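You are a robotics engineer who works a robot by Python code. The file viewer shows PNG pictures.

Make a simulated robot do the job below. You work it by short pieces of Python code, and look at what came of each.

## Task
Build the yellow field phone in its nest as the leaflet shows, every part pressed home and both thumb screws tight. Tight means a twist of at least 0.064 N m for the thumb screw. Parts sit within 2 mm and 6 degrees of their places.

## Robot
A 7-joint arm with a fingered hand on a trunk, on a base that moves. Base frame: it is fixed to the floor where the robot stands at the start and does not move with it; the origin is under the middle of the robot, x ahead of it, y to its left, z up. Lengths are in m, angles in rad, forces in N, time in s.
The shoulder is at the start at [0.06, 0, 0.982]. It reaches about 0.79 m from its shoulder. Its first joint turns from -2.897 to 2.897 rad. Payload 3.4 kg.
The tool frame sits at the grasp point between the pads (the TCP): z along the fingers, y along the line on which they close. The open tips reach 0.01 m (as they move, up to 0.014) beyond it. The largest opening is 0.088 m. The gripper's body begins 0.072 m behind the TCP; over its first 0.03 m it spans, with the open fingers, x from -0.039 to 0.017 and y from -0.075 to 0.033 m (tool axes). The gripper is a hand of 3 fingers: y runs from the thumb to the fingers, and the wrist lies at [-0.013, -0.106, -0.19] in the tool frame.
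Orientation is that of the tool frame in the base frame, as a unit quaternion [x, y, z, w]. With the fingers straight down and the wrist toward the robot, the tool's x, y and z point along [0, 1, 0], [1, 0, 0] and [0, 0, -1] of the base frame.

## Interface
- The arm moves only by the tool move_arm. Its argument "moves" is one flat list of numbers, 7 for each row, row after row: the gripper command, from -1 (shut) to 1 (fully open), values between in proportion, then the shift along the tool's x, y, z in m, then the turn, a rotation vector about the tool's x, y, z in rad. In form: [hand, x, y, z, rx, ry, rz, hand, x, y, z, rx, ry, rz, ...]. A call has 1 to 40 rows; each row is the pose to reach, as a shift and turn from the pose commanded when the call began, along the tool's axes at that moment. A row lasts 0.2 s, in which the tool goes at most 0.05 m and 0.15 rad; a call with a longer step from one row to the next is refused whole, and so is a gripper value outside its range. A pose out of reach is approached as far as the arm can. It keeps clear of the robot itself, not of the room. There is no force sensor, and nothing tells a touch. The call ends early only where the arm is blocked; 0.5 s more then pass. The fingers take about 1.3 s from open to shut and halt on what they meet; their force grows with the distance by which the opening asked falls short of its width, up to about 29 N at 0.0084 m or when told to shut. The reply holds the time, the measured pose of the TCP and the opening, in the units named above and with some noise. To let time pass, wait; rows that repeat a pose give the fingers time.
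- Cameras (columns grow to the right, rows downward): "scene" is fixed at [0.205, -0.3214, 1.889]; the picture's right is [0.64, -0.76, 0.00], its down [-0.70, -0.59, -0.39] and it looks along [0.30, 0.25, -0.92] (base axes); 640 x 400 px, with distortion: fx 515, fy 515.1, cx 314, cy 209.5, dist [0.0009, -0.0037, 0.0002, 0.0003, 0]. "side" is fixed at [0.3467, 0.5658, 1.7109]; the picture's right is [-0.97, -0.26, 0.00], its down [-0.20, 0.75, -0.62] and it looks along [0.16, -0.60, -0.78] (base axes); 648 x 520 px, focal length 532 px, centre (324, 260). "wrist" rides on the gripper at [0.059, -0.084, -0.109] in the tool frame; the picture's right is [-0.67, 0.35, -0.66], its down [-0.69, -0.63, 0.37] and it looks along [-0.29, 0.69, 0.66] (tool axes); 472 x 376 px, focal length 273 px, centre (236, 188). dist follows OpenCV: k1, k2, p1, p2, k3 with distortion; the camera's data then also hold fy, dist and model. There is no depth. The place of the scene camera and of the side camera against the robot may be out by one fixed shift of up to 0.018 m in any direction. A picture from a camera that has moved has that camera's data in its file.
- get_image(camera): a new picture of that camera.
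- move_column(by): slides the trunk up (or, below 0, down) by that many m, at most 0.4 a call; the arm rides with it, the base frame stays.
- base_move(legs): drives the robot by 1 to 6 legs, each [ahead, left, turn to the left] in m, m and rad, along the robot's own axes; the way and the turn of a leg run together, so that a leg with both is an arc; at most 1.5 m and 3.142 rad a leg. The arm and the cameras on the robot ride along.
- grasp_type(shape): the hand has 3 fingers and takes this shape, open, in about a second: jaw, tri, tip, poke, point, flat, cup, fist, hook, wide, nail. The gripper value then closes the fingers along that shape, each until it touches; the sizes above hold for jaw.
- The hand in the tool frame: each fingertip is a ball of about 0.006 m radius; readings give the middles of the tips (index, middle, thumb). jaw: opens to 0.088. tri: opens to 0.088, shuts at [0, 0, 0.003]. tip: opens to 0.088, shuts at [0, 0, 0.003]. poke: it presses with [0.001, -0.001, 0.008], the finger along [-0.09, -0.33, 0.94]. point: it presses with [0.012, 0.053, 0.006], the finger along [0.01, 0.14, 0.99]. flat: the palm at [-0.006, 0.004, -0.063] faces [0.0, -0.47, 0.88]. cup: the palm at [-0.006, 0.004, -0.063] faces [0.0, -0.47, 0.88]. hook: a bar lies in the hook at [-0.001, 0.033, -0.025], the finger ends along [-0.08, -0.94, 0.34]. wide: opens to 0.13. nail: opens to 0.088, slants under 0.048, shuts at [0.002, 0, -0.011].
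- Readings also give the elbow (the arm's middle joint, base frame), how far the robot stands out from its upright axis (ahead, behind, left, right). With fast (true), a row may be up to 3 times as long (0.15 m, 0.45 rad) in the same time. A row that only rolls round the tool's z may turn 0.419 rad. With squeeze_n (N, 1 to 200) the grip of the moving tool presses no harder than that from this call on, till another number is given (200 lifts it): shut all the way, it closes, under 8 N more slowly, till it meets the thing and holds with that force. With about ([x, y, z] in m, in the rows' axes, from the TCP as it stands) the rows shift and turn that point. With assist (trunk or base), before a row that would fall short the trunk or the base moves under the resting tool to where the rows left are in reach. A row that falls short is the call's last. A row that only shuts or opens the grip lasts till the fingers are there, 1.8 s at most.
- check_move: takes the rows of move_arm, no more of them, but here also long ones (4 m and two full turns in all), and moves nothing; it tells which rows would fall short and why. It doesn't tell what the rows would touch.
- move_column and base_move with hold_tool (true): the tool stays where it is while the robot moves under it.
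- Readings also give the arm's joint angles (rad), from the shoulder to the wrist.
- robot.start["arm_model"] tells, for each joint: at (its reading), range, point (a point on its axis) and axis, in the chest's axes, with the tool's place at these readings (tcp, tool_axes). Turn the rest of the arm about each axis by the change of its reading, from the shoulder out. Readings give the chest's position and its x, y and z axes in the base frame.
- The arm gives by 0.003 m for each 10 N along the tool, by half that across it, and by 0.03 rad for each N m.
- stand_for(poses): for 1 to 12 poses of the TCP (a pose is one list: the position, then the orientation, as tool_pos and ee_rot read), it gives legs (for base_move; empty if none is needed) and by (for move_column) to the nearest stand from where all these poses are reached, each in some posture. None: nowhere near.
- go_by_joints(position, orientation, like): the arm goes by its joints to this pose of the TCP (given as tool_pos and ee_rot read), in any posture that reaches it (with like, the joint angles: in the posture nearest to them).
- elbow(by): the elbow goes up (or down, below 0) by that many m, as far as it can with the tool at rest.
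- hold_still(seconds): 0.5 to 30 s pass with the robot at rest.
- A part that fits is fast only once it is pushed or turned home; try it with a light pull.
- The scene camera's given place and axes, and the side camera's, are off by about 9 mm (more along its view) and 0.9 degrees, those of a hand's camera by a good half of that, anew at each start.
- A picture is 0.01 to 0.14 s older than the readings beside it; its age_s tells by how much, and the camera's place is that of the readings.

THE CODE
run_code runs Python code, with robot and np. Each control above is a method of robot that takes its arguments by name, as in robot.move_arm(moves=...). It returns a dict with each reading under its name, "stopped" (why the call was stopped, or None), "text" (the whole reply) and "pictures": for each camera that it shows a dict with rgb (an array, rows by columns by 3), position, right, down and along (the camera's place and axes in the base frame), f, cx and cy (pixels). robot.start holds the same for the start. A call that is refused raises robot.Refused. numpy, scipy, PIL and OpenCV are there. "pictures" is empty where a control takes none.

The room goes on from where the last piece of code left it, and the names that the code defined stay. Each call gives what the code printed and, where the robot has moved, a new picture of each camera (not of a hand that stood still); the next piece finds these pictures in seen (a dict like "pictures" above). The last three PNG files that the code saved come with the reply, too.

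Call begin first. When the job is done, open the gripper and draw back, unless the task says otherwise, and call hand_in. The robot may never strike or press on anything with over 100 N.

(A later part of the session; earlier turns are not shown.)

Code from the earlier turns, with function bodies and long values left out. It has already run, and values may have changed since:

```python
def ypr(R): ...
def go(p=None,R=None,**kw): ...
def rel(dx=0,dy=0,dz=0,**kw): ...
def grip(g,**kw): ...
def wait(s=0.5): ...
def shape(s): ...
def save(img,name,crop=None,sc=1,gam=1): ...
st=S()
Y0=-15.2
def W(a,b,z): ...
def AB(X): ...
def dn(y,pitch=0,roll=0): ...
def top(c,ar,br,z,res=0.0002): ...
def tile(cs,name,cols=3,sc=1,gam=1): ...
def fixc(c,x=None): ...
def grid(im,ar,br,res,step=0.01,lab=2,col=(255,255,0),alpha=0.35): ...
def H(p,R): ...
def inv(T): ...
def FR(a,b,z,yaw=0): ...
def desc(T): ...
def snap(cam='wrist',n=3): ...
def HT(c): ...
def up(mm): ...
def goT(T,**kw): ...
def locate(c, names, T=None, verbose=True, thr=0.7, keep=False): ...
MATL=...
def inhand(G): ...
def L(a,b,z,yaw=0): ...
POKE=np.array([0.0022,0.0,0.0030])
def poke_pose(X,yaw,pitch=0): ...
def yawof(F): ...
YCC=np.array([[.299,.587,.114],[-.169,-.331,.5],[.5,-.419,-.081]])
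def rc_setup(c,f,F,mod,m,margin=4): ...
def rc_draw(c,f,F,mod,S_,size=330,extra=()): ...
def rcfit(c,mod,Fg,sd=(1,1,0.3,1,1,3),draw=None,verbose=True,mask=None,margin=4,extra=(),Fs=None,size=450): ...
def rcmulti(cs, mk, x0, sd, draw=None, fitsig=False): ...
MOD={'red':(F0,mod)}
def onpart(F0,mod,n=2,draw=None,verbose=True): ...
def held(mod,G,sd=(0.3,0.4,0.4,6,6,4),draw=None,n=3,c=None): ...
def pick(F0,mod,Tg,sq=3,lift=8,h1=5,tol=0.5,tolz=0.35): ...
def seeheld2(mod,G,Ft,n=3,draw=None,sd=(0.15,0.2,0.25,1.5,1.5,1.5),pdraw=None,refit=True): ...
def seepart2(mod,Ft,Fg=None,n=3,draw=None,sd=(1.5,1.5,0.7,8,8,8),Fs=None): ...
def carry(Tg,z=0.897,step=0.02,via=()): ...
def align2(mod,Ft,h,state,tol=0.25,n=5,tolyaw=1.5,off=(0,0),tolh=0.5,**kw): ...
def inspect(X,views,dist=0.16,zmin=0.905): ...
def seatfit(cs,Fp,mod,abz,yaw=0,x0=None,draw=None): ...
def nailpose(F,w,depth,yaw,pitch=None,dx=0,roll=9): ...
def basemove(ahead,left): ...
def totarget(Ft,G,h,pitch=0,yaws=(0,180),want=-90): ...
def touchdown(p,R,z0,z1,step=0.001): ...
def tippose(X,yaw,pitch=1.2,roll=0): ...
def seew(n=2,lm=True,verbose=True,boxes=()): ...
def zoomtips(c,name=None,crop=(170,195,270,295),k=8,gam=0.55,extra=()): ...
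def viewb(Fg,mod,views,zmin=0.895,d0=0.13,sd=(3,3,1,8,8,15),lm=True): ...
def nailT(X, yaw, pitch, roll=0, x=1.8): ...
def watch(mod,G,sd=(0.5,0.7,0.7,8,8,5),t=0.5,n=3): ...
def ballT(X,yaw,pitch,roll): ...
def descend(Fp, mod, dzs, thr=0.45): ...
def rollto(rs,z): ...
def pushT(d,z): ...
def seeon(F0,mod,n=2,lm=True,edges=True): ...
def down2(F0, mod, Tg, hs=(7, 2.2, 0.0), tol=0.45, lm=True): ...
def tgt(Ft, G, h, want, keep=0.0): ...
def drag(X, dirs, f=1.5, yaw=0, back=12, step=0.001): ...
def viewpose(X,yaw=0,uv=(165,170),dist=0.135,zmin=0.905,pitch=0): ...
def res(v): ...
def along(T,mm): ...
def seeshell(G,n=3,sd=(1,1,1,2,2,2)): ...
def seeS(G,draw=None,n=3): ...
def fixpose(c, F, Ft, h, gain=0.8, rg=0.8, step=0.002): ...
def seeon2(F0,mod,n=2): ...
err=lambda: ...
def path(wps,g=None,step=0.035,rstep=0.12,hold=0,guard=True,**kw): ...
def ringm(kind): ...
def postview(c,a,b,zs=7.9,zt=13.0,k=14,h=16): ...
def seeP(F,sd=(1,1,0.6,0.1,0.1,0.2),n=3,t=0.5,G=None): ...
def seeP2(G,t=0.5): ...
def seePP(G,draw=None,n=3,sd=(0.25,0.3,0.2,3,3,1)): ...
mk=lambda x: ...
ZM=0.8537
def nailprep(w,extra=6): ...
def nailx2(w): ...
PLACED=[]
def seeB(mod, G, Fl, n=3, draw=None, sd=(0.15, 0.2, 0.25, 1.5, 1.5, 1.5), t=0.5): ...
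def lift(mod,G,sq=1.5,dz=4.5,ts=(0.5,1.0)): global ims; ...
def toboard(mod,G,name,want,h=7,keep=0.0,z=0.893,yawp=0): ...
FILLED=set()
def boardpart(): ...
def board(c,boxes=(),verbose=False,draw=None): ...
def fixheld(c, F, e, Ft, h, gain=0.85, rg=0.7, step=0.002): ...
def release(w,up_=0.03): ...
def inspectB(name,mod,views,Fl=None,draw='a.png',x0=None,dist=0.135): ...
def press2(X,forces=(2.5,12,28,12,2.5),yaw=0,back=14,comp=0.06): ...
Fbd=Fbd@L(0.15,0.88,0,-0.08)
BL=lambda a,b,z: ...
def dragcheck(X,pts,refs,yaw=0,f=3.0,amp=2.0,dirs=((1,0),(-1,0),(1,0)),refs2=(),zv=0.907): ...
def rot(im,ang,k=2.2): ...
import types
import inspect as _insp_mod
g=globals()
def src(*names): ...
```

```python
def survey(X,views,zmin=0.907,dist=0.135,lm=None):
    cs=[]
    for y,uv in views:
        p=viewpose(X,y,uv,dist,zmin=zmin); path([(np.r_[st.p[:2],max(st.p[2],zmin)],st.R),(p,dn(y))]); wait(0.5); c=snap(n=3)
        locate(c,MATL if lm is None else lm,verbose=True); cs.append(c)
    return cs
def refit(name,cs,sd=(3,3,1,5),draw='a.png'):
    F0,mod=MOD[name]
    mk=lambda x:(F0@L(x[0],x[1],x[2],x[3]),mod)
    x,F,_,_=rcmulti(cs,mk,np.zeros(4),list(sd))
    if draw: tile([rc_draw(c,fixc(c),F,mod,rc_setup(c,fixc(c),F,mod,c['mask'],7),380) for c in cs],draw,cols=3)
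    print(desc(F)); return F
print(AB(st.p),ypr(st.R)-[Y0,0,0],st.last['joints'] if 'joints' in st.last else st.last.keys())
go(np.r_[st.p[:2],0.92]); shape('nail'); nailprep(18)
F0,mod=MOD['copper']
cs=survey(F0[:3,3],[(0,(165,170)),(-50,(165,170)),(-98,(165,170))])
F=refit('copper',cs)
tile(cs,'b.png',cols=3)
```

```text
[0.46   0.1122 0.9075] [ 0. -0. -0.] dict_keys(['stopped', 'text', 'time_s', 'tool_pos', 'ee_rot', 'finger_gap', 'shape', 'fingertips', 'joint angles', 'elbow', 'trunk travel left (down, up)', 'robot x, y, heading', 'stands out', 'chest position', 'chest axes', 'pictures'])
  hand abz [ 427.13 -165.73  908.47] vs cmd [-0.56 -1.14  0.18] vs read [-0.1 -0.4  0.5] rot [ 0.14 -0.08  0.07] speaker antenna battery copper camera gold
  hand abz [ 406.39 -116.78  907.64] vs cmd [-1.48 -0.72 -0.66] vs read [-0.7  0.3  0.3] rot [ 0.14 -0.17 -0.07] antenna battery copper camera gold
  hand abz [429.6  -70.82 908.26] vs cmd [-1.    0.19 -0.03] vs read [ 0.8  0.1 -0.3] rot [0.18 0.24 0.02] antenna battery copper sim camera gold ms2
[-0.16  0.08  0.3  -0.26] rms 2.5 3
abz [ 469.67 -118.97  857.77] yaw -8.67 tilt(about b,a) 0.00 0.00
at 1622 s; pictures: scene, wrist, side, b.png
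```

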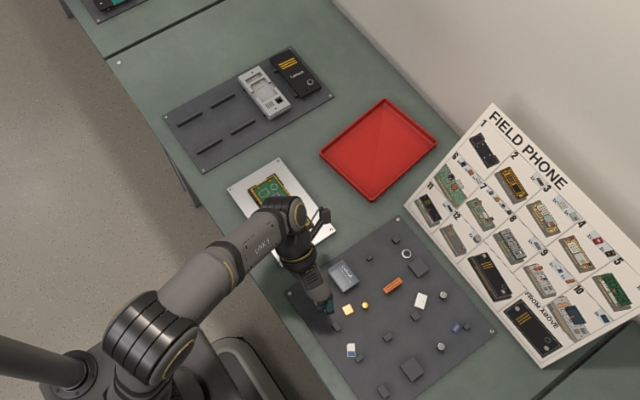

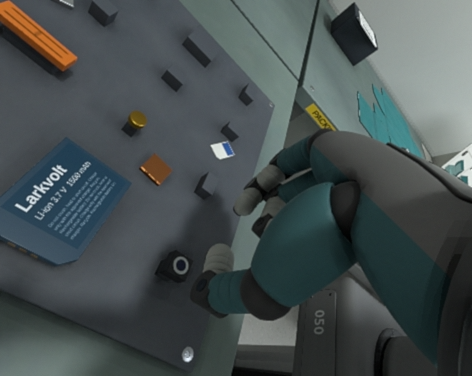

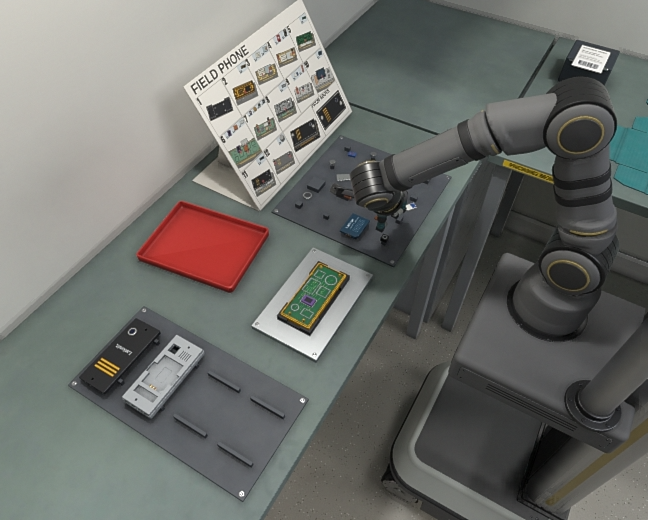

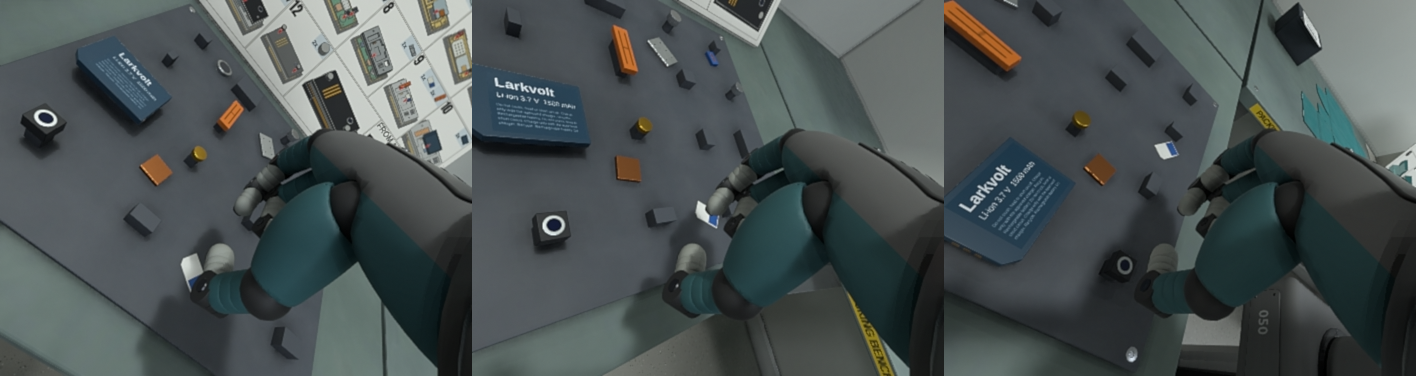

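```python
MOD['copper']=(F,MOD['copper'][1]); MATL.remove('copper')
print(POKE); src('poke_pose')
def dragm(X,d,f=2.0,yaw=0,step=0.003,zv=0.907):
    Tp=poke_pose(X,yaw,0)
    go(np.r_[st.p[:2],max(st.p[2],zv)]); go(np.r_[Tp[:2,3],zv],Tp[:3,:3]); goT(up(4)@Tp,step=0.008); wait(0.5); c=snap(n=2); locate(c,MATL); b=c['P']-c['cp']
    p0=Tp[:3,3]-b-[0,0,f*0.0003]; go(p0,step=0.0012); wait(0.5); c=snap(n=2); locate(c,MATL); cs=[c]
    for dd in d:
        go(p0+W(dd[0],dd[1],0)/1e3,step=step); wait(0.5); c=snap(n=2); locate(c,MATL); cs.append(c)
    rel(dz=0.003,step=0.002); go(np.r_[st.p[:2],zv],step=0.012)
    return cs
shape('poke'); grip(-1,squeeze_n=200)
F0,mod=MOD['copper']
X=np.r_[F0[:2,3],0.8575]
cs=dragm(X,[(-1,-10)],yaw=-20)
tile(cs+[snap()],'b.png',cols=3)
```

```text
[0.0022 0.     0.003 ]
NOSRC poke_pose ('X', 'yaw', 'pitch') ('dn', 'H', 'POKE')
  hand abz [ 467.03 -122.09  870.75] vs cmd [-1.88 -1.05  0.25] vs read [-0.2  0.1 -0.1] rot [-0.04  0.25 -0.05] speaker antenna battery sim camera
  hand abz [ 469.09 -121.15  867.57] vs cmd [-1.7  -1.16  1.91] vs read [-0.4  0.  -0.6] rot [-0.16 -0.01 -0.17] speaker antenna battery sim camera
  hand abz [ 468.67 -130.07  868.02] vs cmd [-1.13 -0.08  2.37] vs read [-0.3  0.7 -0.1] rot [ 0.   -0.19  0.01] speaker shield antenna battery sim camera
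at 1635 s; pictures: scene, wrist, side, b.png
```

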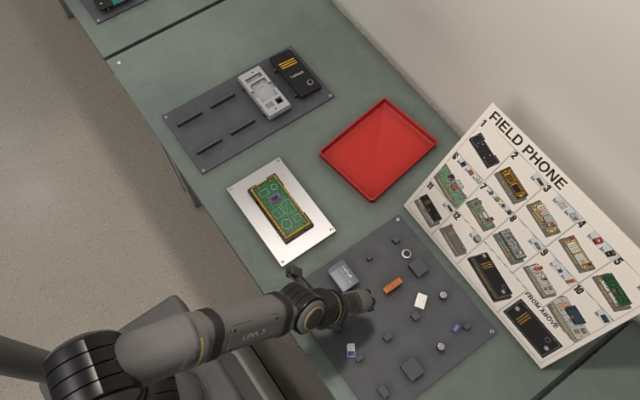

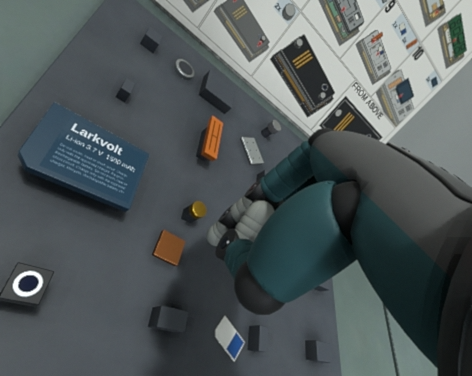

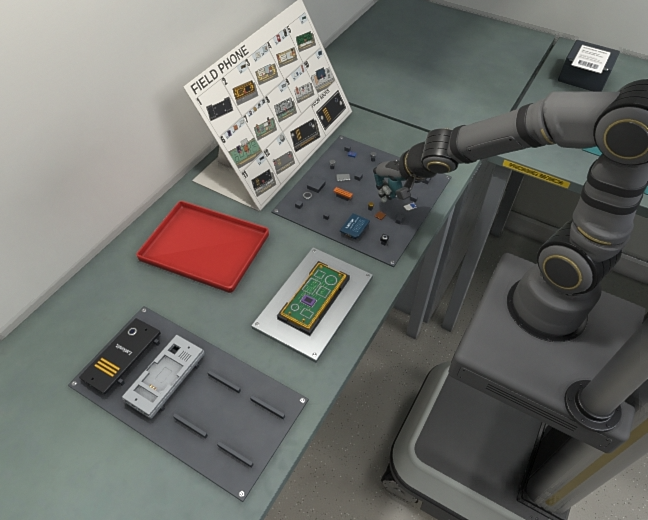

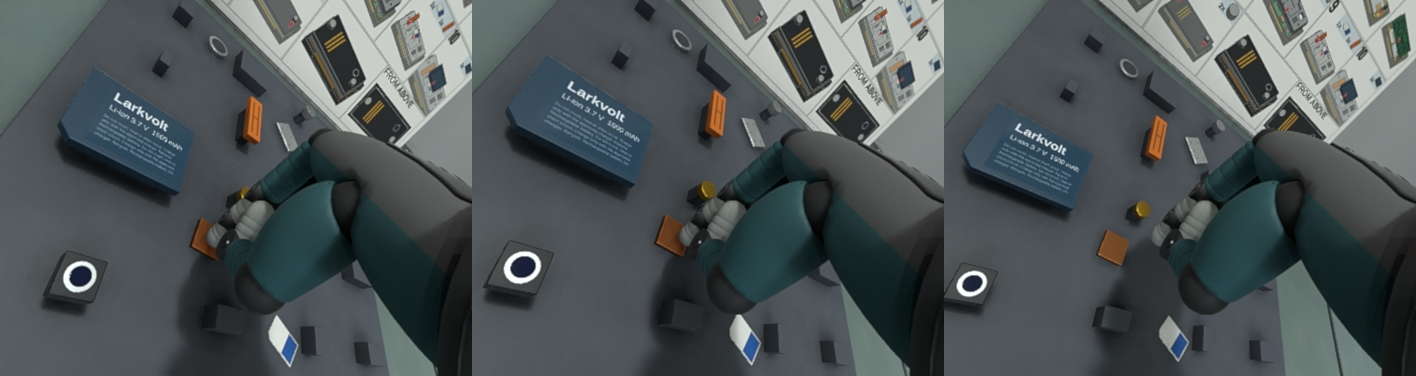

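```python
Tp=poke_pose(W(0.4690,-0.1005,0.8555),-75,0); print(AB(Tp[:3,3]))
go(np.r_[Tp[:2,3],0.907],Tp[:3,:3]); goT(up(14)@Tp,step=0.01); wait(0.5); c=snap(n=2); locate(c,MATL); b=c['P']-c['cp']
F=rcfit(c,mod,F0,sd=(2,2,0.1,0.04,0.04,3),verbose=True)
Tp2=H(Tp[:3,3]-b,Tp[:3,:3])
goT(up(5)@Tp2,step=0.004); wait(0.5); c1=snap(n=2); locate(c1,MATL)
goT(Tp2,step=0.002); wait(0.5); c2=snap(n=2); locate(c2,MATL)
tile([c,c1,c2],'b.png',cols=3)
```

```text
[ 0.4669 -0.1011  0.8645]
  hand abz [ 465.86 -101.06  878.56] vs cmd [-1.02  0.    0.06] vs read [-0.  -0.5 -0. ] rot [ 0.04 -0.2   0.06] shield antenna battery camera
  rc abz [ 466.91 -117.85  857.76] yaw -7.38 tilt(about b,a) -0.00 0.00 px 590 rms 3.6
  hand abz [ 467.13 -101.34  869.78] vs cmd [-0.77 -0.26  0.34] vs read [ 0.1 -0.7 -0.1] rot [ 0.05 -0.2   0.07] shield antenna battery
  hand abz [ 467.11 -101.46  864.56] vs cmd [-0.78 -0.38  0.12] vs read [ 0.1  0.8 -0.2] rot [-0.06 -0.13  0.09] shield antenna battery
at 1641 s; pictures: scene, wrist, side, b.png
```

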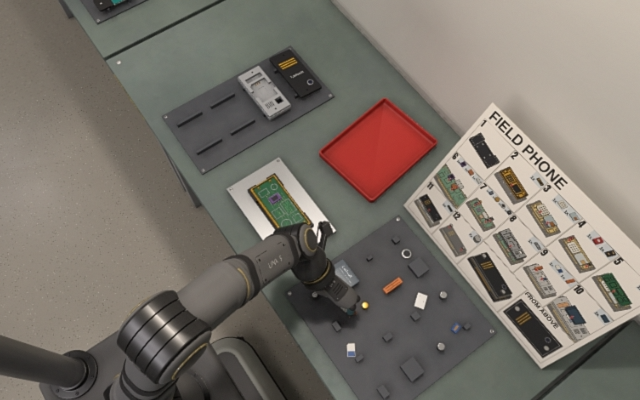

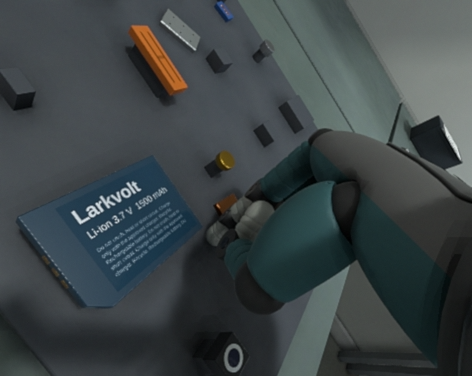

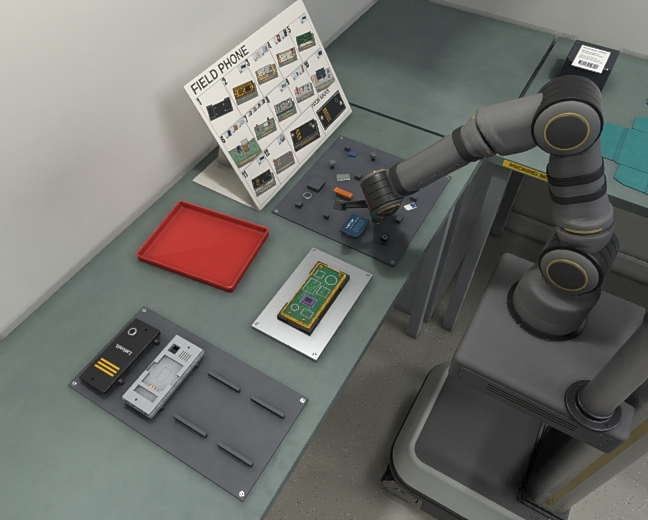

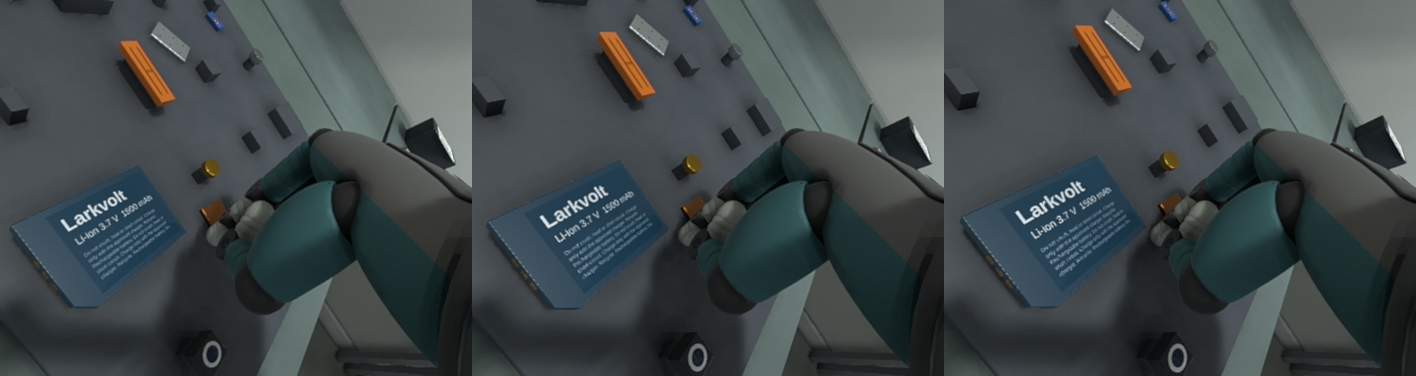

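```python
rel(dz=-0.0012,step=0.001); p0=st.p.copy(); cs=[]
for d in (8,20):
    go(p0+W(-0.0003,-d/1e3,0),step=0.002); wait(0.5); c=snap(n=2); locate(c,MATL); cs.append(c)
tile(cs,'b.png',cols=3)
```

```text
hand abz [ 466.64 -109.65  863.59] vs cmd [-0.96 -0.57  0.35] vs read [-0.  -0.5 -0.3] rot [-0.04 -0.16  0.08] shield antenna battery
  hand abz [ 466.16 -120.96  864.36] vs cmd [-1.43  0.11  1.12] vs read [0.2 0.1 0.1] rot [ 0.03 -0.12  0.12] shield antenna battery gold
at 1646 s; pictures: scene, wrist, side, b.png
```

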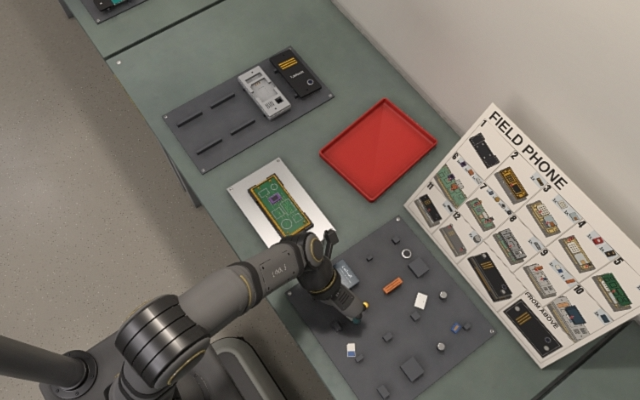

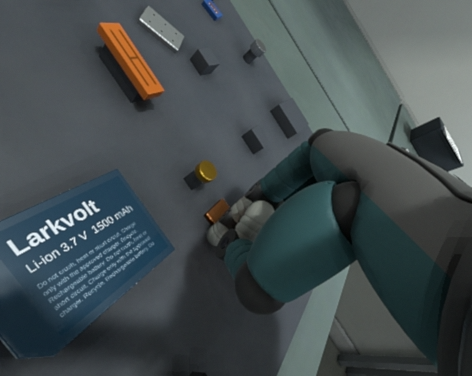

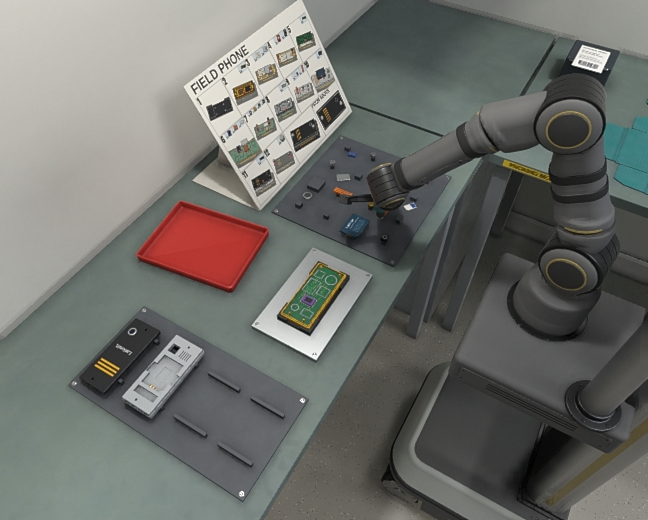

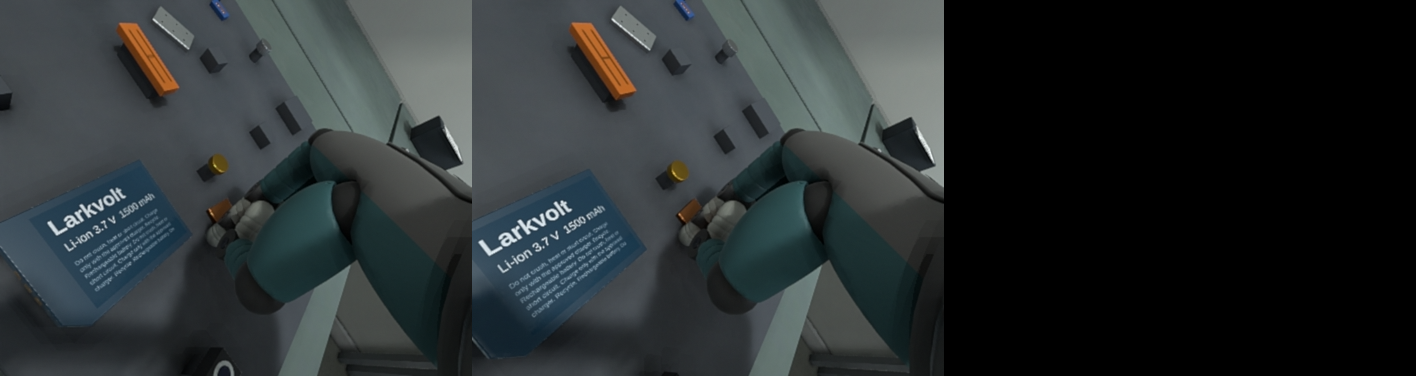

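```python
go(p0+W(-0.0003,-36/1e3,0),step=0.002); wait(0.5); c=snap(n=2); locate(c,MATL)
go(p0+W(-0.0003,-32/1e3,0),step=0.002); rel(dz=0.004,step=0.002); go(np.r_[st.p[:2],0.915],step=0.012)
shape('nail'); nailprep(18)
Fg=FR(469,-150,857.77,-5)
cs=survey(Fg[:3,3],[(-90,(165,170)),(-45,(165,170))])
im=top(cs[0],(0.43,0.51),(-0.19,-0.11),0.8577,0.0002); save(grid(im,(0.43,0.51),(-0.19,-0.11),0.0002),'a.png')
tile(cs,'b.png',cols=2)
```

```text
hand abz [ 466.45 -137.18  864.39] vs cmd [-1.14 -0.11  1.15] vs read [-0.9  0.4 -0. ] rot [ 0.01 -0.11  0.11] shield antenna gold
  hand abz [ 422.34 -107.96  909.54] vs cmd [-1.14 -0.09  0.95] vs read [ 1.1 -0.3  0.1] rot [ 0.29  0.16 -0.15] sim camera gold
  hand abz [ 406.25 -153.25  908.23] vs cmd [-0.77 -0.85 -0.37] vs read [-0.4  0.  -0.6] rot [-0.01  0.06 -0.16] shield antenna sim gold
at 1658 s; pictures: scene, wrist, side, a.png, b.png
```

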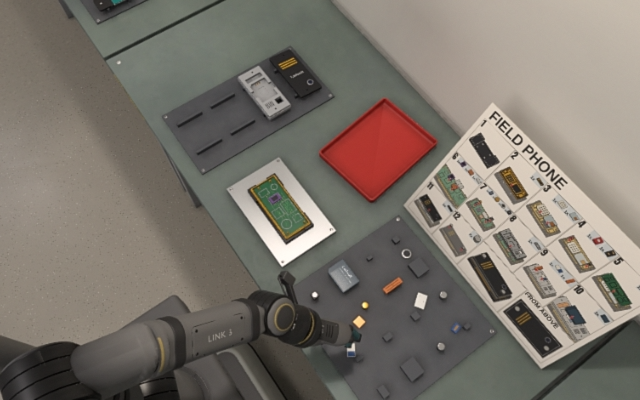

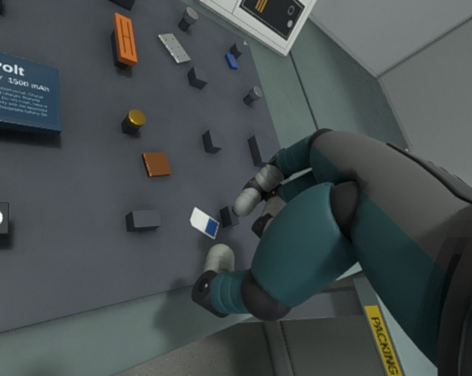

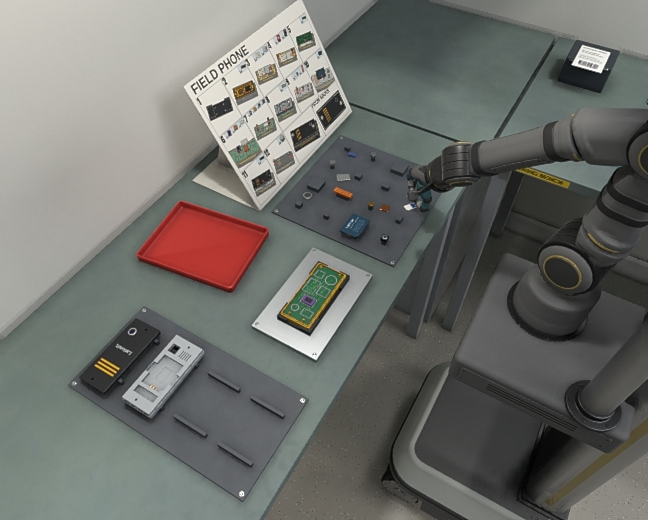

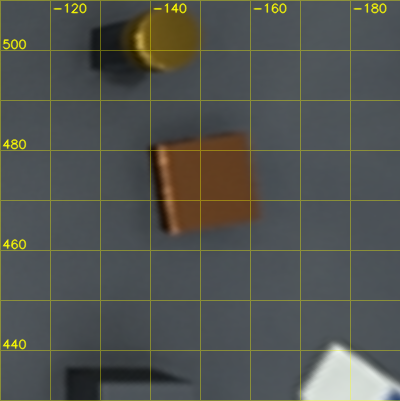

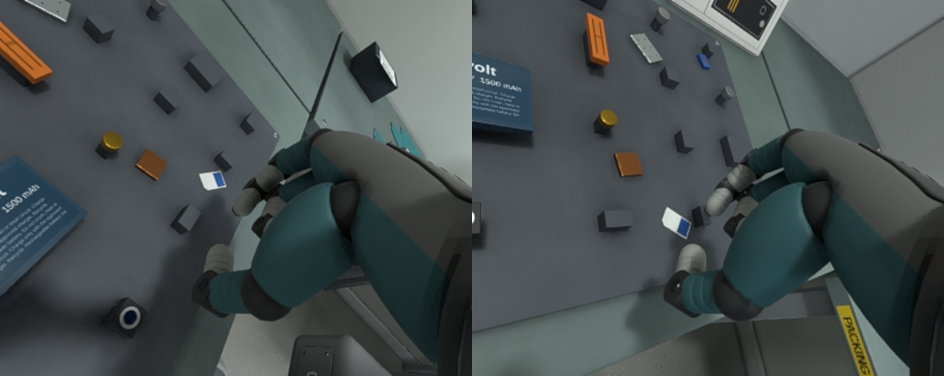

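```python
MOD['copper']=(FR(473.5,-152,857.7,10),mod)
cs+=survey(MOD['copper'][0][:3,3],[(0,(165,170))])
F0=refit('copper',cs,sd=(3,3,0.3,6),draw='c.png'); MOD['copper']=(F0,mod)
w=18; yaw=yawof(F0)-90; print(yaw)
Tg=nailT(np.r_[F0[:2,3],ZM],yaw,2.5,x=nailx2(w))
go(np.r_[Tg[:2,3],0.90],Tg[:3,:3])
c,G,F=down2(F0,mod,Tg,hs=(8,2.2,0))
zoomtips(c,'a.png',crop=(170,165,290,305),k=6,extra=[(F,mod)])
```

```text
hand abz [ 429.96 -198.08  908.2 ] vs cmd [-1.41 -0.56 -0.33] vs read [0.3 0.2 0.6] rot [ 0.27 -0.09 -0.01] speaker shield antenna battery sim gold
[ 0.03  0.57 -0.08 -1.18] rms 2.2 3
abz [ 473.43 -151.44  857.62] yaw 8.82 tilt(about b,a) 0.00 0.00
-81.17811149173816
  cmdz 858.2 z-cmd 0.3 read-cmd 0.8 in hand xyz [ 4.13 -1.13  0.76] tilt about y -0.0 about x 2.4 [[1.9, 17.4, -9.8], [0.6, -17.6, -11.0]] [1236.     2.3]
  cmdz 852.4 z-cmd 0.2 read-cmd 0.6 in hand xyz [ 2.   -0.32 -5.12] tilt about y -0.0 about x 2.4 [[1.9, 17.4, -9.8], [0.6, -17.6, -11.0]] [1274.     2.2]
  cmdz 850.2 z-cmd 0.3 read-cmd 0.7 in hand xyz [ 2.02 -0.51 -7.17] tilt about y -0.0 about x 2.4 [[1.9, 17.4, -9.8], [1.0, -18.2, -11.7]] [1339.     2.2]
  err tool xy [0.28 0.15]
at 1669 s; pictures: scene, wrist, side, a.png
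```

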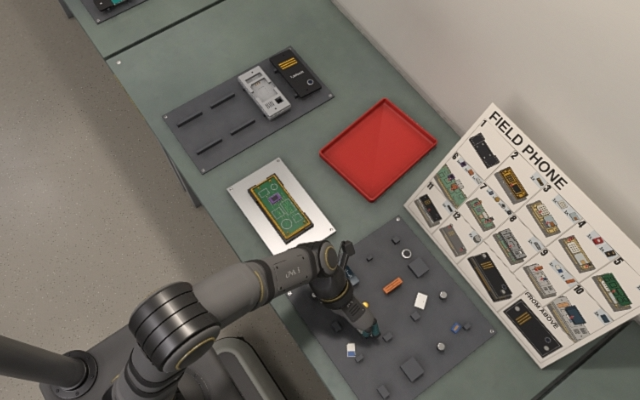

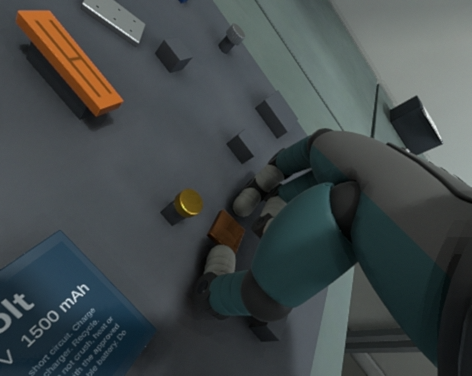

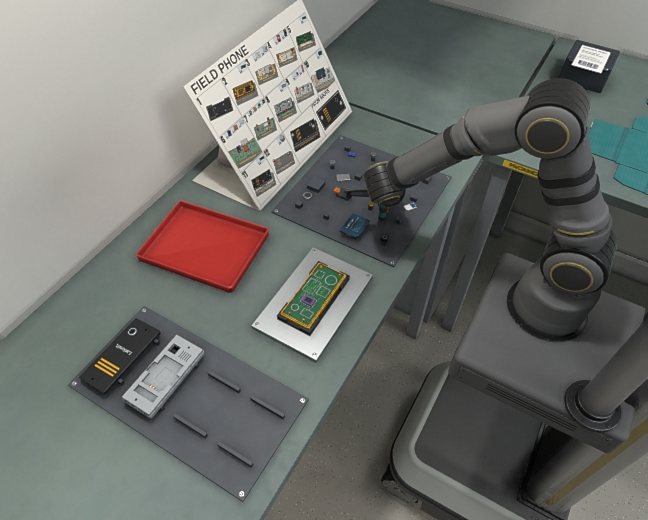

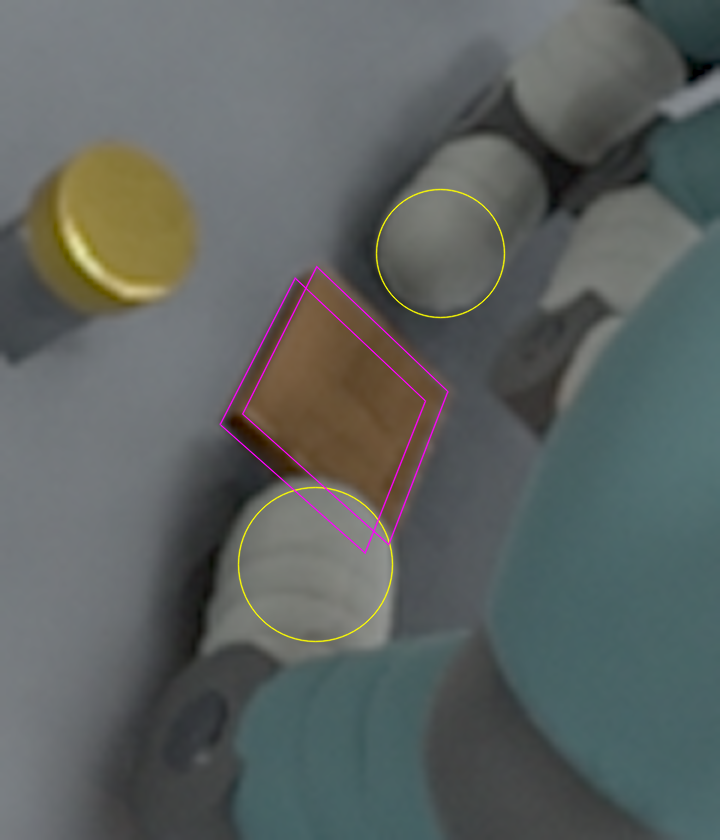

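```python
c,G=lift(mod,G)
```

```text
t 1670.1 in hand xyz [ 1.89 -1.46 -7.26] tilt about y -2.9 about x 2.6 gap 0.0139 [[2.2, 10.9, -10.4], [2.0, -15.4, -12.3]] [973.    2.5]
  t 1671.4 in hand xyz [ 1.83 -2.43 -6.91] tilt about y 4.2 about x 11.7 gap 0.0128 [[2.2, 10.9, -10.4], [2.3, -15.4, -10.7]] [985.    3.1]
  t 1672.4 in hand xyz [ 2.09 -2.94 -6.64] tilt about y 14.5 about x 18.3 gap 0.0128 [[2.2, 10.9, -10.4], [2.3, -15.4, -10.7]] [813.    2.8]
at 1672 s; pictures: scene, wrist, side, c.png
```

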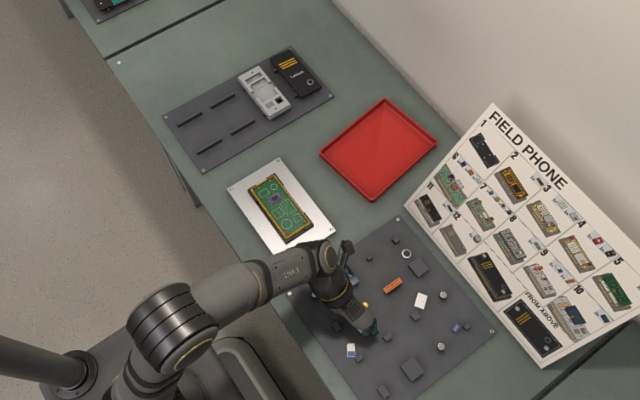

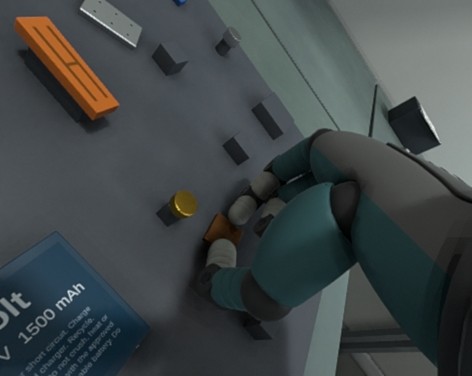

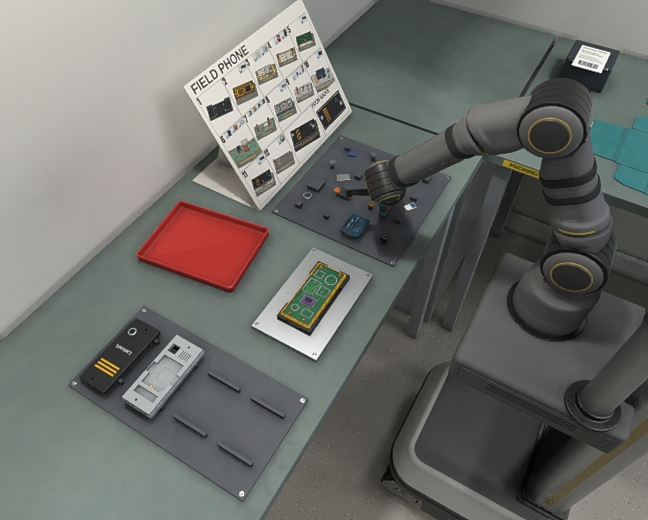

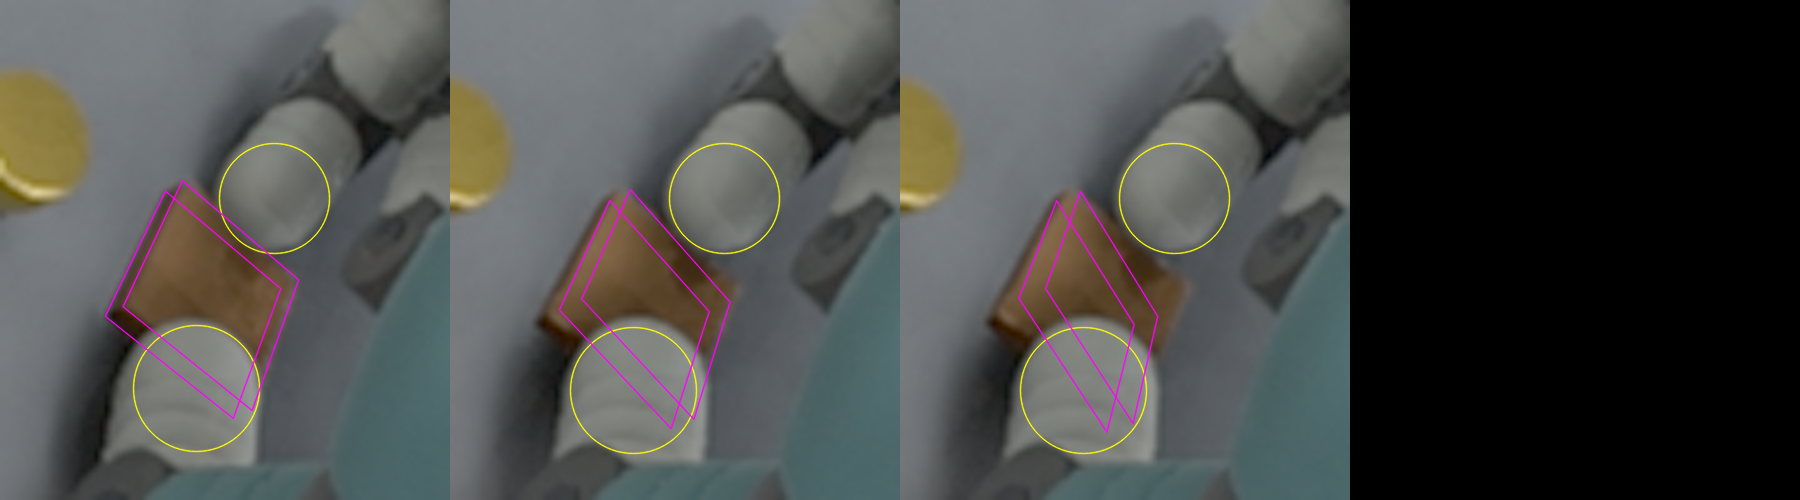

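```python
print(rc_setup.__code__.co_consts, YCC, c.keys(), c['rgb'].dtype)
def chroma(c,eps=25):
    d=dict(c); im=c['rgb'].astype(np.float32); s=im.sum(2,keepdims=True)
    d['rgb']=np.clip(110+ (im-s/3)/(s+eps)*420,0,255).astype(c['rgb'].dtype); return d
G0=H(np.array([1.9,-2.0,-7.0])/1e3,inv(Tg)[:3,:3]@F0[:3,:3])
for sd in [(0.3,0.8,0.3,6,6,4),(0.6,1,0.6,10,10,6)]:
    F=rcfit(chroma(c),mod,HT(c)@G0,sd=sd,verbose=False,margin=3); G=inv(HT(c))@F; print(inhand(G),st.fq)
tile([zoomtips(cc,crop=(185,175,275,275),k=6,gam=0.55,extra=[(F,mod)]) for cc in (c,chroma(c))],'c.png',cols=2)
```

```text
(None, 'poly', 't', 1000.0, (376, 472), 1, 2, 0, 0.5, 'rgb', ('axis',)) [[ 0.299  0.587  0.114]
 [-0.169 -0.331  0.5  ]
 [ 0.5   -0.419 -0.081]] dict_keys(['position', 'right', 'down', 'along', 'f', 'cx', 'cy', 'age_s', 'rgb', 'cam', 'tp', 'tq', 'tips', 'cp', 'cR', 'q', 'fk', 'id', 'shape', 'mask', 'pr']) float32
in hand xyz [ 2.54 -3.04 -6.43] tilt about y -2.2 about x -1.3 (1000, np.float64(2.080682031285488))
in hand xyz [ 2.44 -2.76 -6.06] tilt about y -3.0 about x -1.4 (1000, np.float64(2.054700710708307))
at 1672 s; pictures: c.png
```

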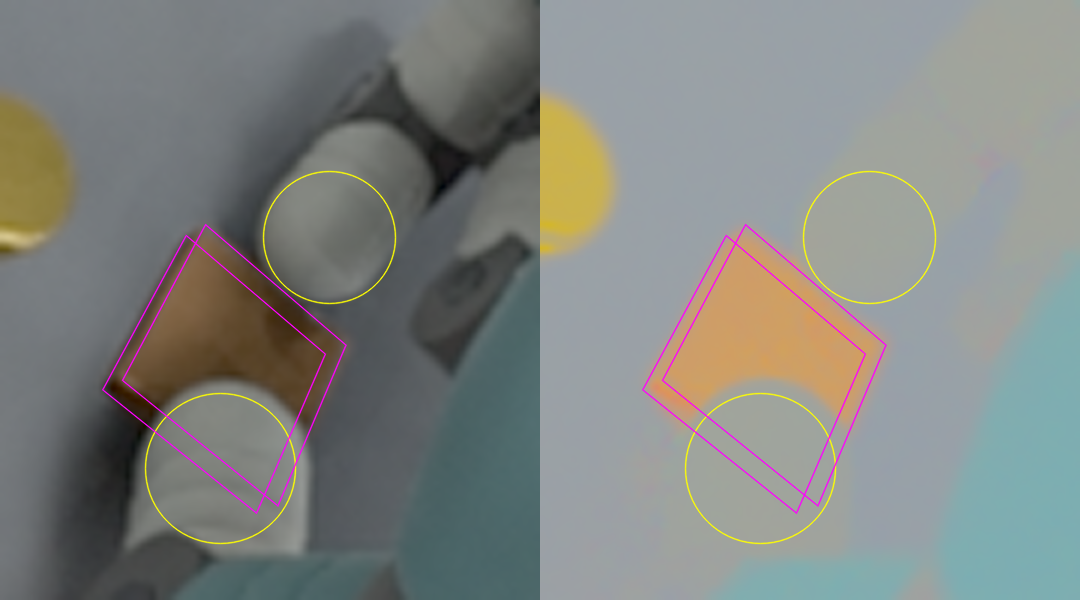

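```python
if '_rc_setup' not in globals(): _rc_setup=rc_setup
def rc_setup(c,f,F,mod,m,margin=4): return _rc_setup(chroma(c) if mod.get('chroma') else c,f,F,mod,m,margin)
mod['chroma']=True
F=rcfit(c,mod,HT(c)@G0,sd=(0.3,0.8,0.3,6,6,4),verbose=False,margin=3); G=inv(HT(c))@F; print(inhand(G))
Fl,(c,F,e,Ft)=toboard(mod,G,'copper',-90,keep=0.2)
```

```text
in hand xyz [ 2.54 -3.04 -6.43] tilt about y -2.2 about x -1.3
[-92.02  -1.03   1.77] [465.9983 125.2232 881.6615]
  ab h [-1.73  0.6   6.09] tilt [-1.5  4. ] yaw 0.2 | [ 2.77 -3.11 -6.38] [949.    3.1] gap 0.0128 | h-cmd [-0.8 -0.3 -1. ] h-read [0.2 0.6 0.4] board [ 0.96 -0.82  0.18] (604, 0.25)
at 1679 s; pictures: scene, wrist, side, a.png
```

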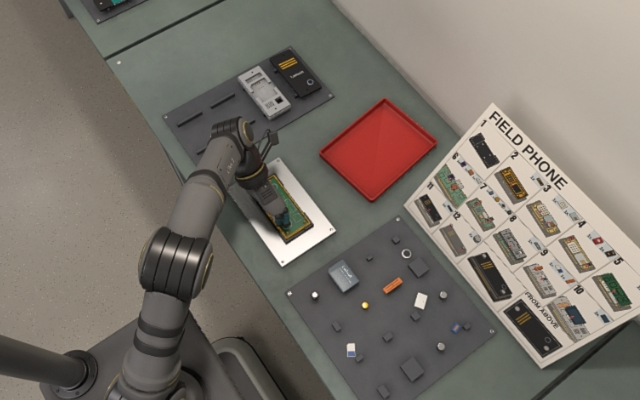

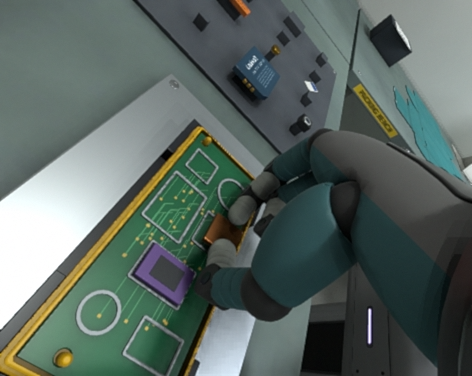

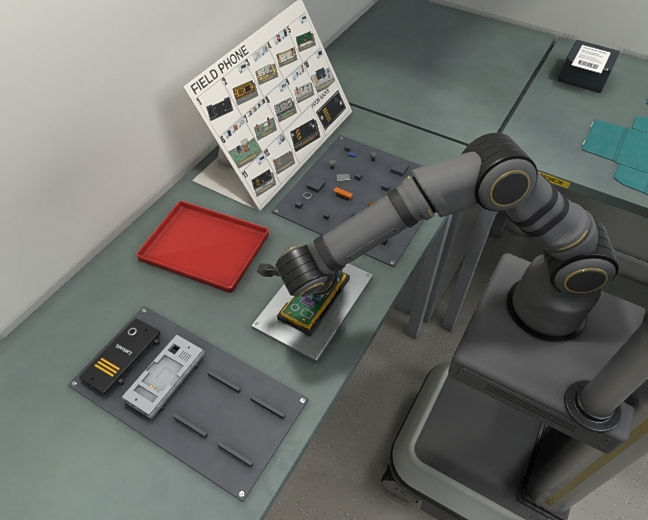

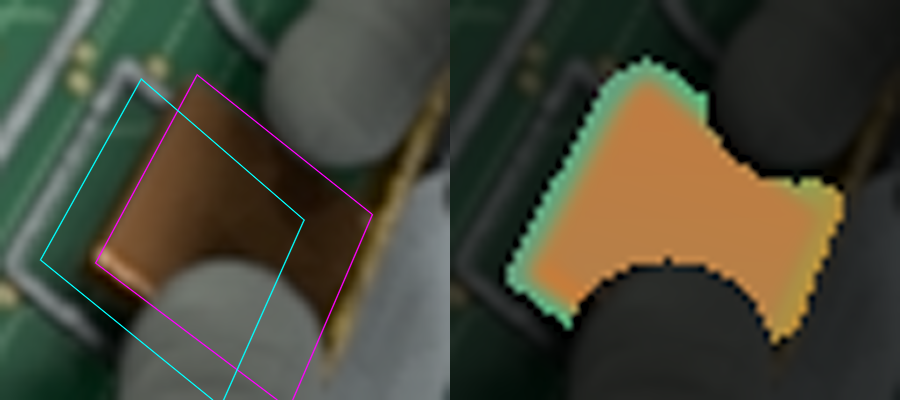

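```python
G=inv(HT(c))@F
Fl,(c,F,e,Ft)=toboard(mod,G,'copper',0,keep=0.2,yawp=90,h=6)
```

```text
[-2.01 -2.17  4.7 ] [471.2246 125.7328 880.5161]
  ab h [1.37 3.31 5.  ] tilt [-6.3 -8.2] yaw 3.1 | [ 3.81 -3.57 -5.4 ] [785.    2.9] gap 0.0091 | h-cmd [-2.1 -0.7 -0.1] h-read [-0.6 -0.3 -0.1] board [ 0.95 -0.75 -0.06] (294, 0.23)
at 1686 s; pictures: scene, wrist, side, a.png
```

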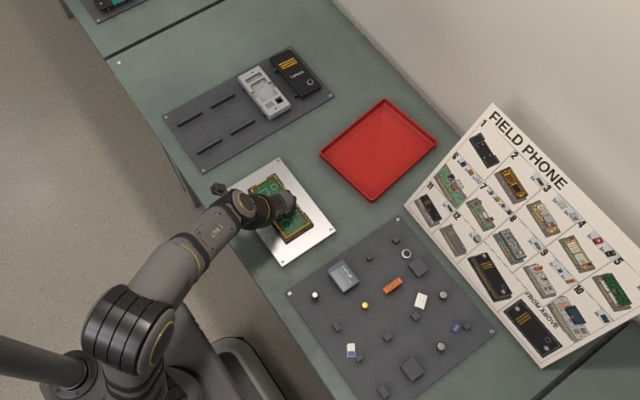

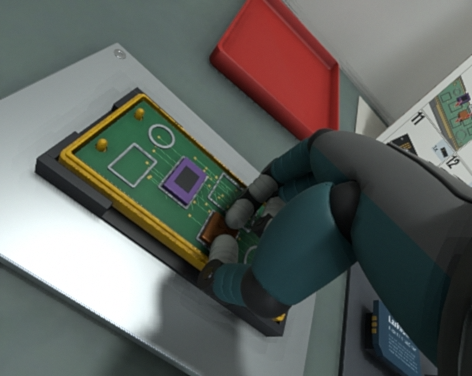

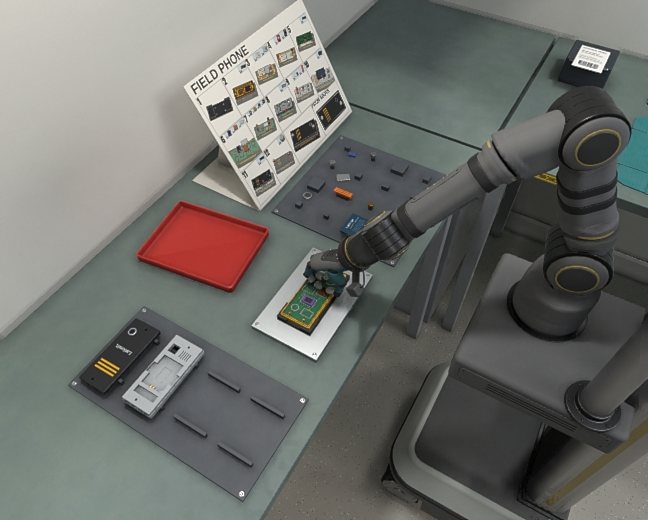

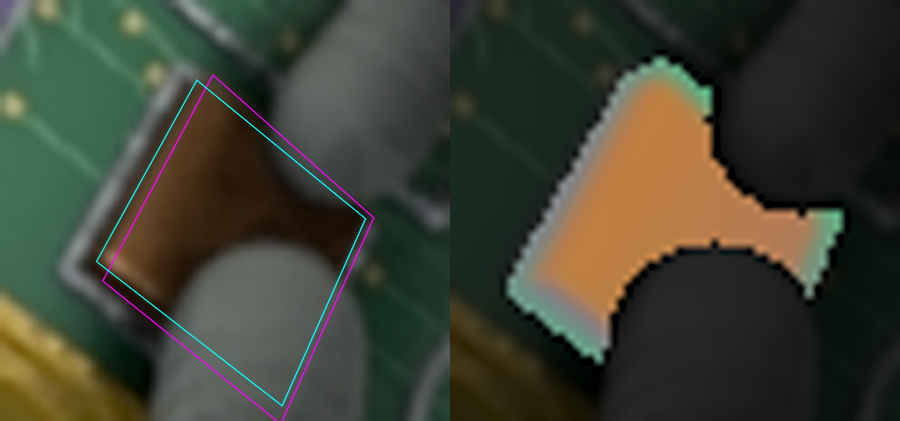

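```python
c1=c; wait(0.5); c=snap(n=3); print(st.last['finger_gap'],(c['tips']*1e3).round(1),(c1['tips']*1e3).round(1))
tile([zoomtips(cc,crop=(175,175,285,285),k=6,gam=0.55) for cc in (c1,c)],'c.png',cols=2)
```

```text
0.0 [[  2.7   2.3 -10. ]
 [ -6.5  -3.2 -40.3]
 [  3.   -6.8 -11.1]] [[  2.9   8.2  -9.9]
 [ -6.5  -3.2 -40.3]
 [  1.9 -13.3 -11.3]]
at 1686 s; pictures: scene, wrist, side, c.png
```

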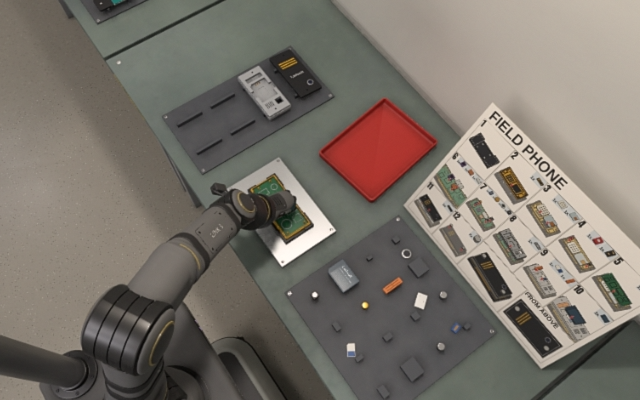

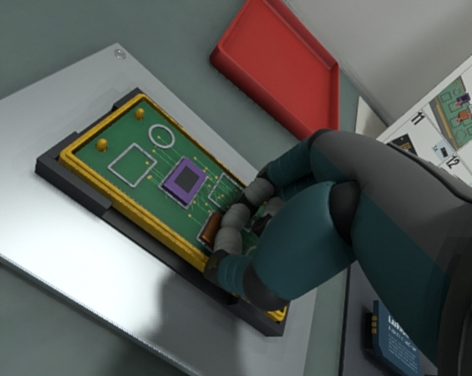

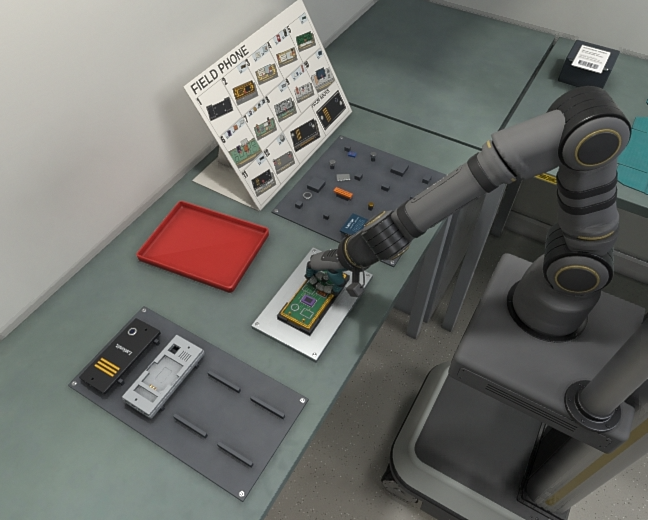

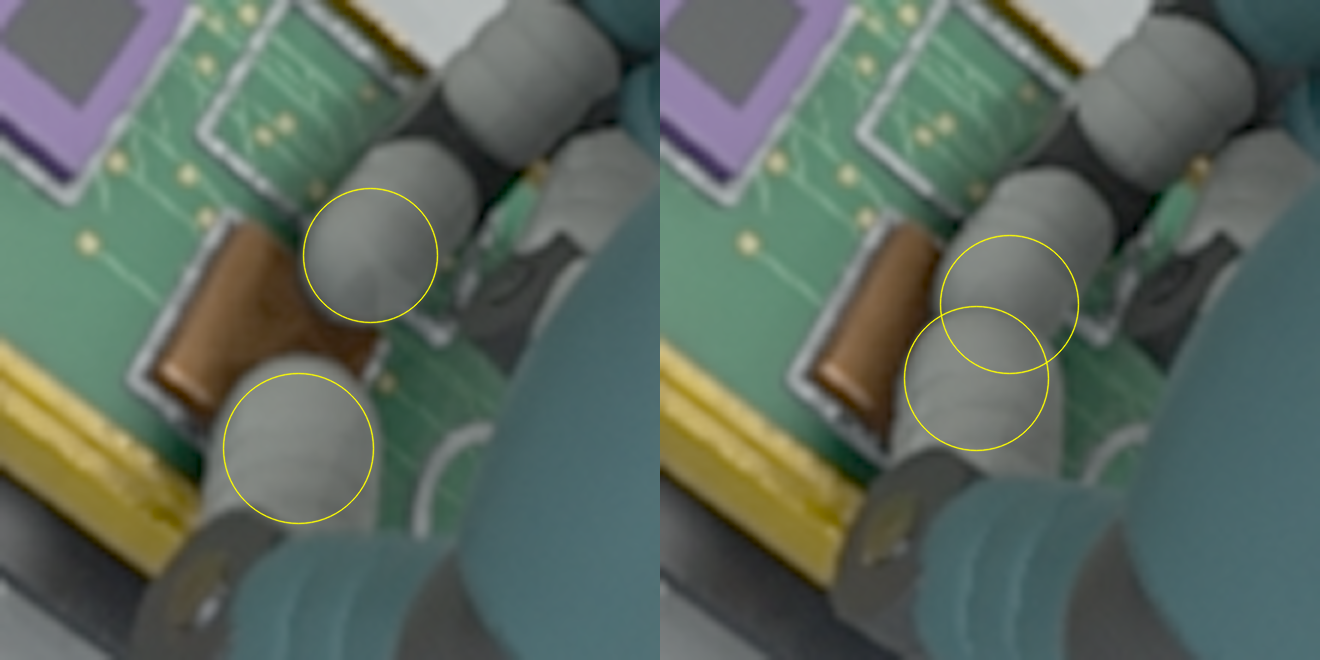

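```python
rel(dz=0.008,step=0.004); rel(dz=0.025,step=0.012)
Fbd=Fbd@L(0.9,-0.7,0)
shape('poke'); grip(-1,squeeze_n=200)
cs,x,F=inspectB('copper',mod,[(75,(170,170)),(15,(170,180)),(-45,(165,170))])
```

```text
board [[0.01, -0.23, -0.18], [-0.24, -0.07, -0.15], [0.03, 0.0, -0.11]]
[ 0.15  0.1   1.22 -1.55 -0.99 -0.43] rms 3.1 3
at 1701 s; pictures: scene, wrist, side, a.png
```

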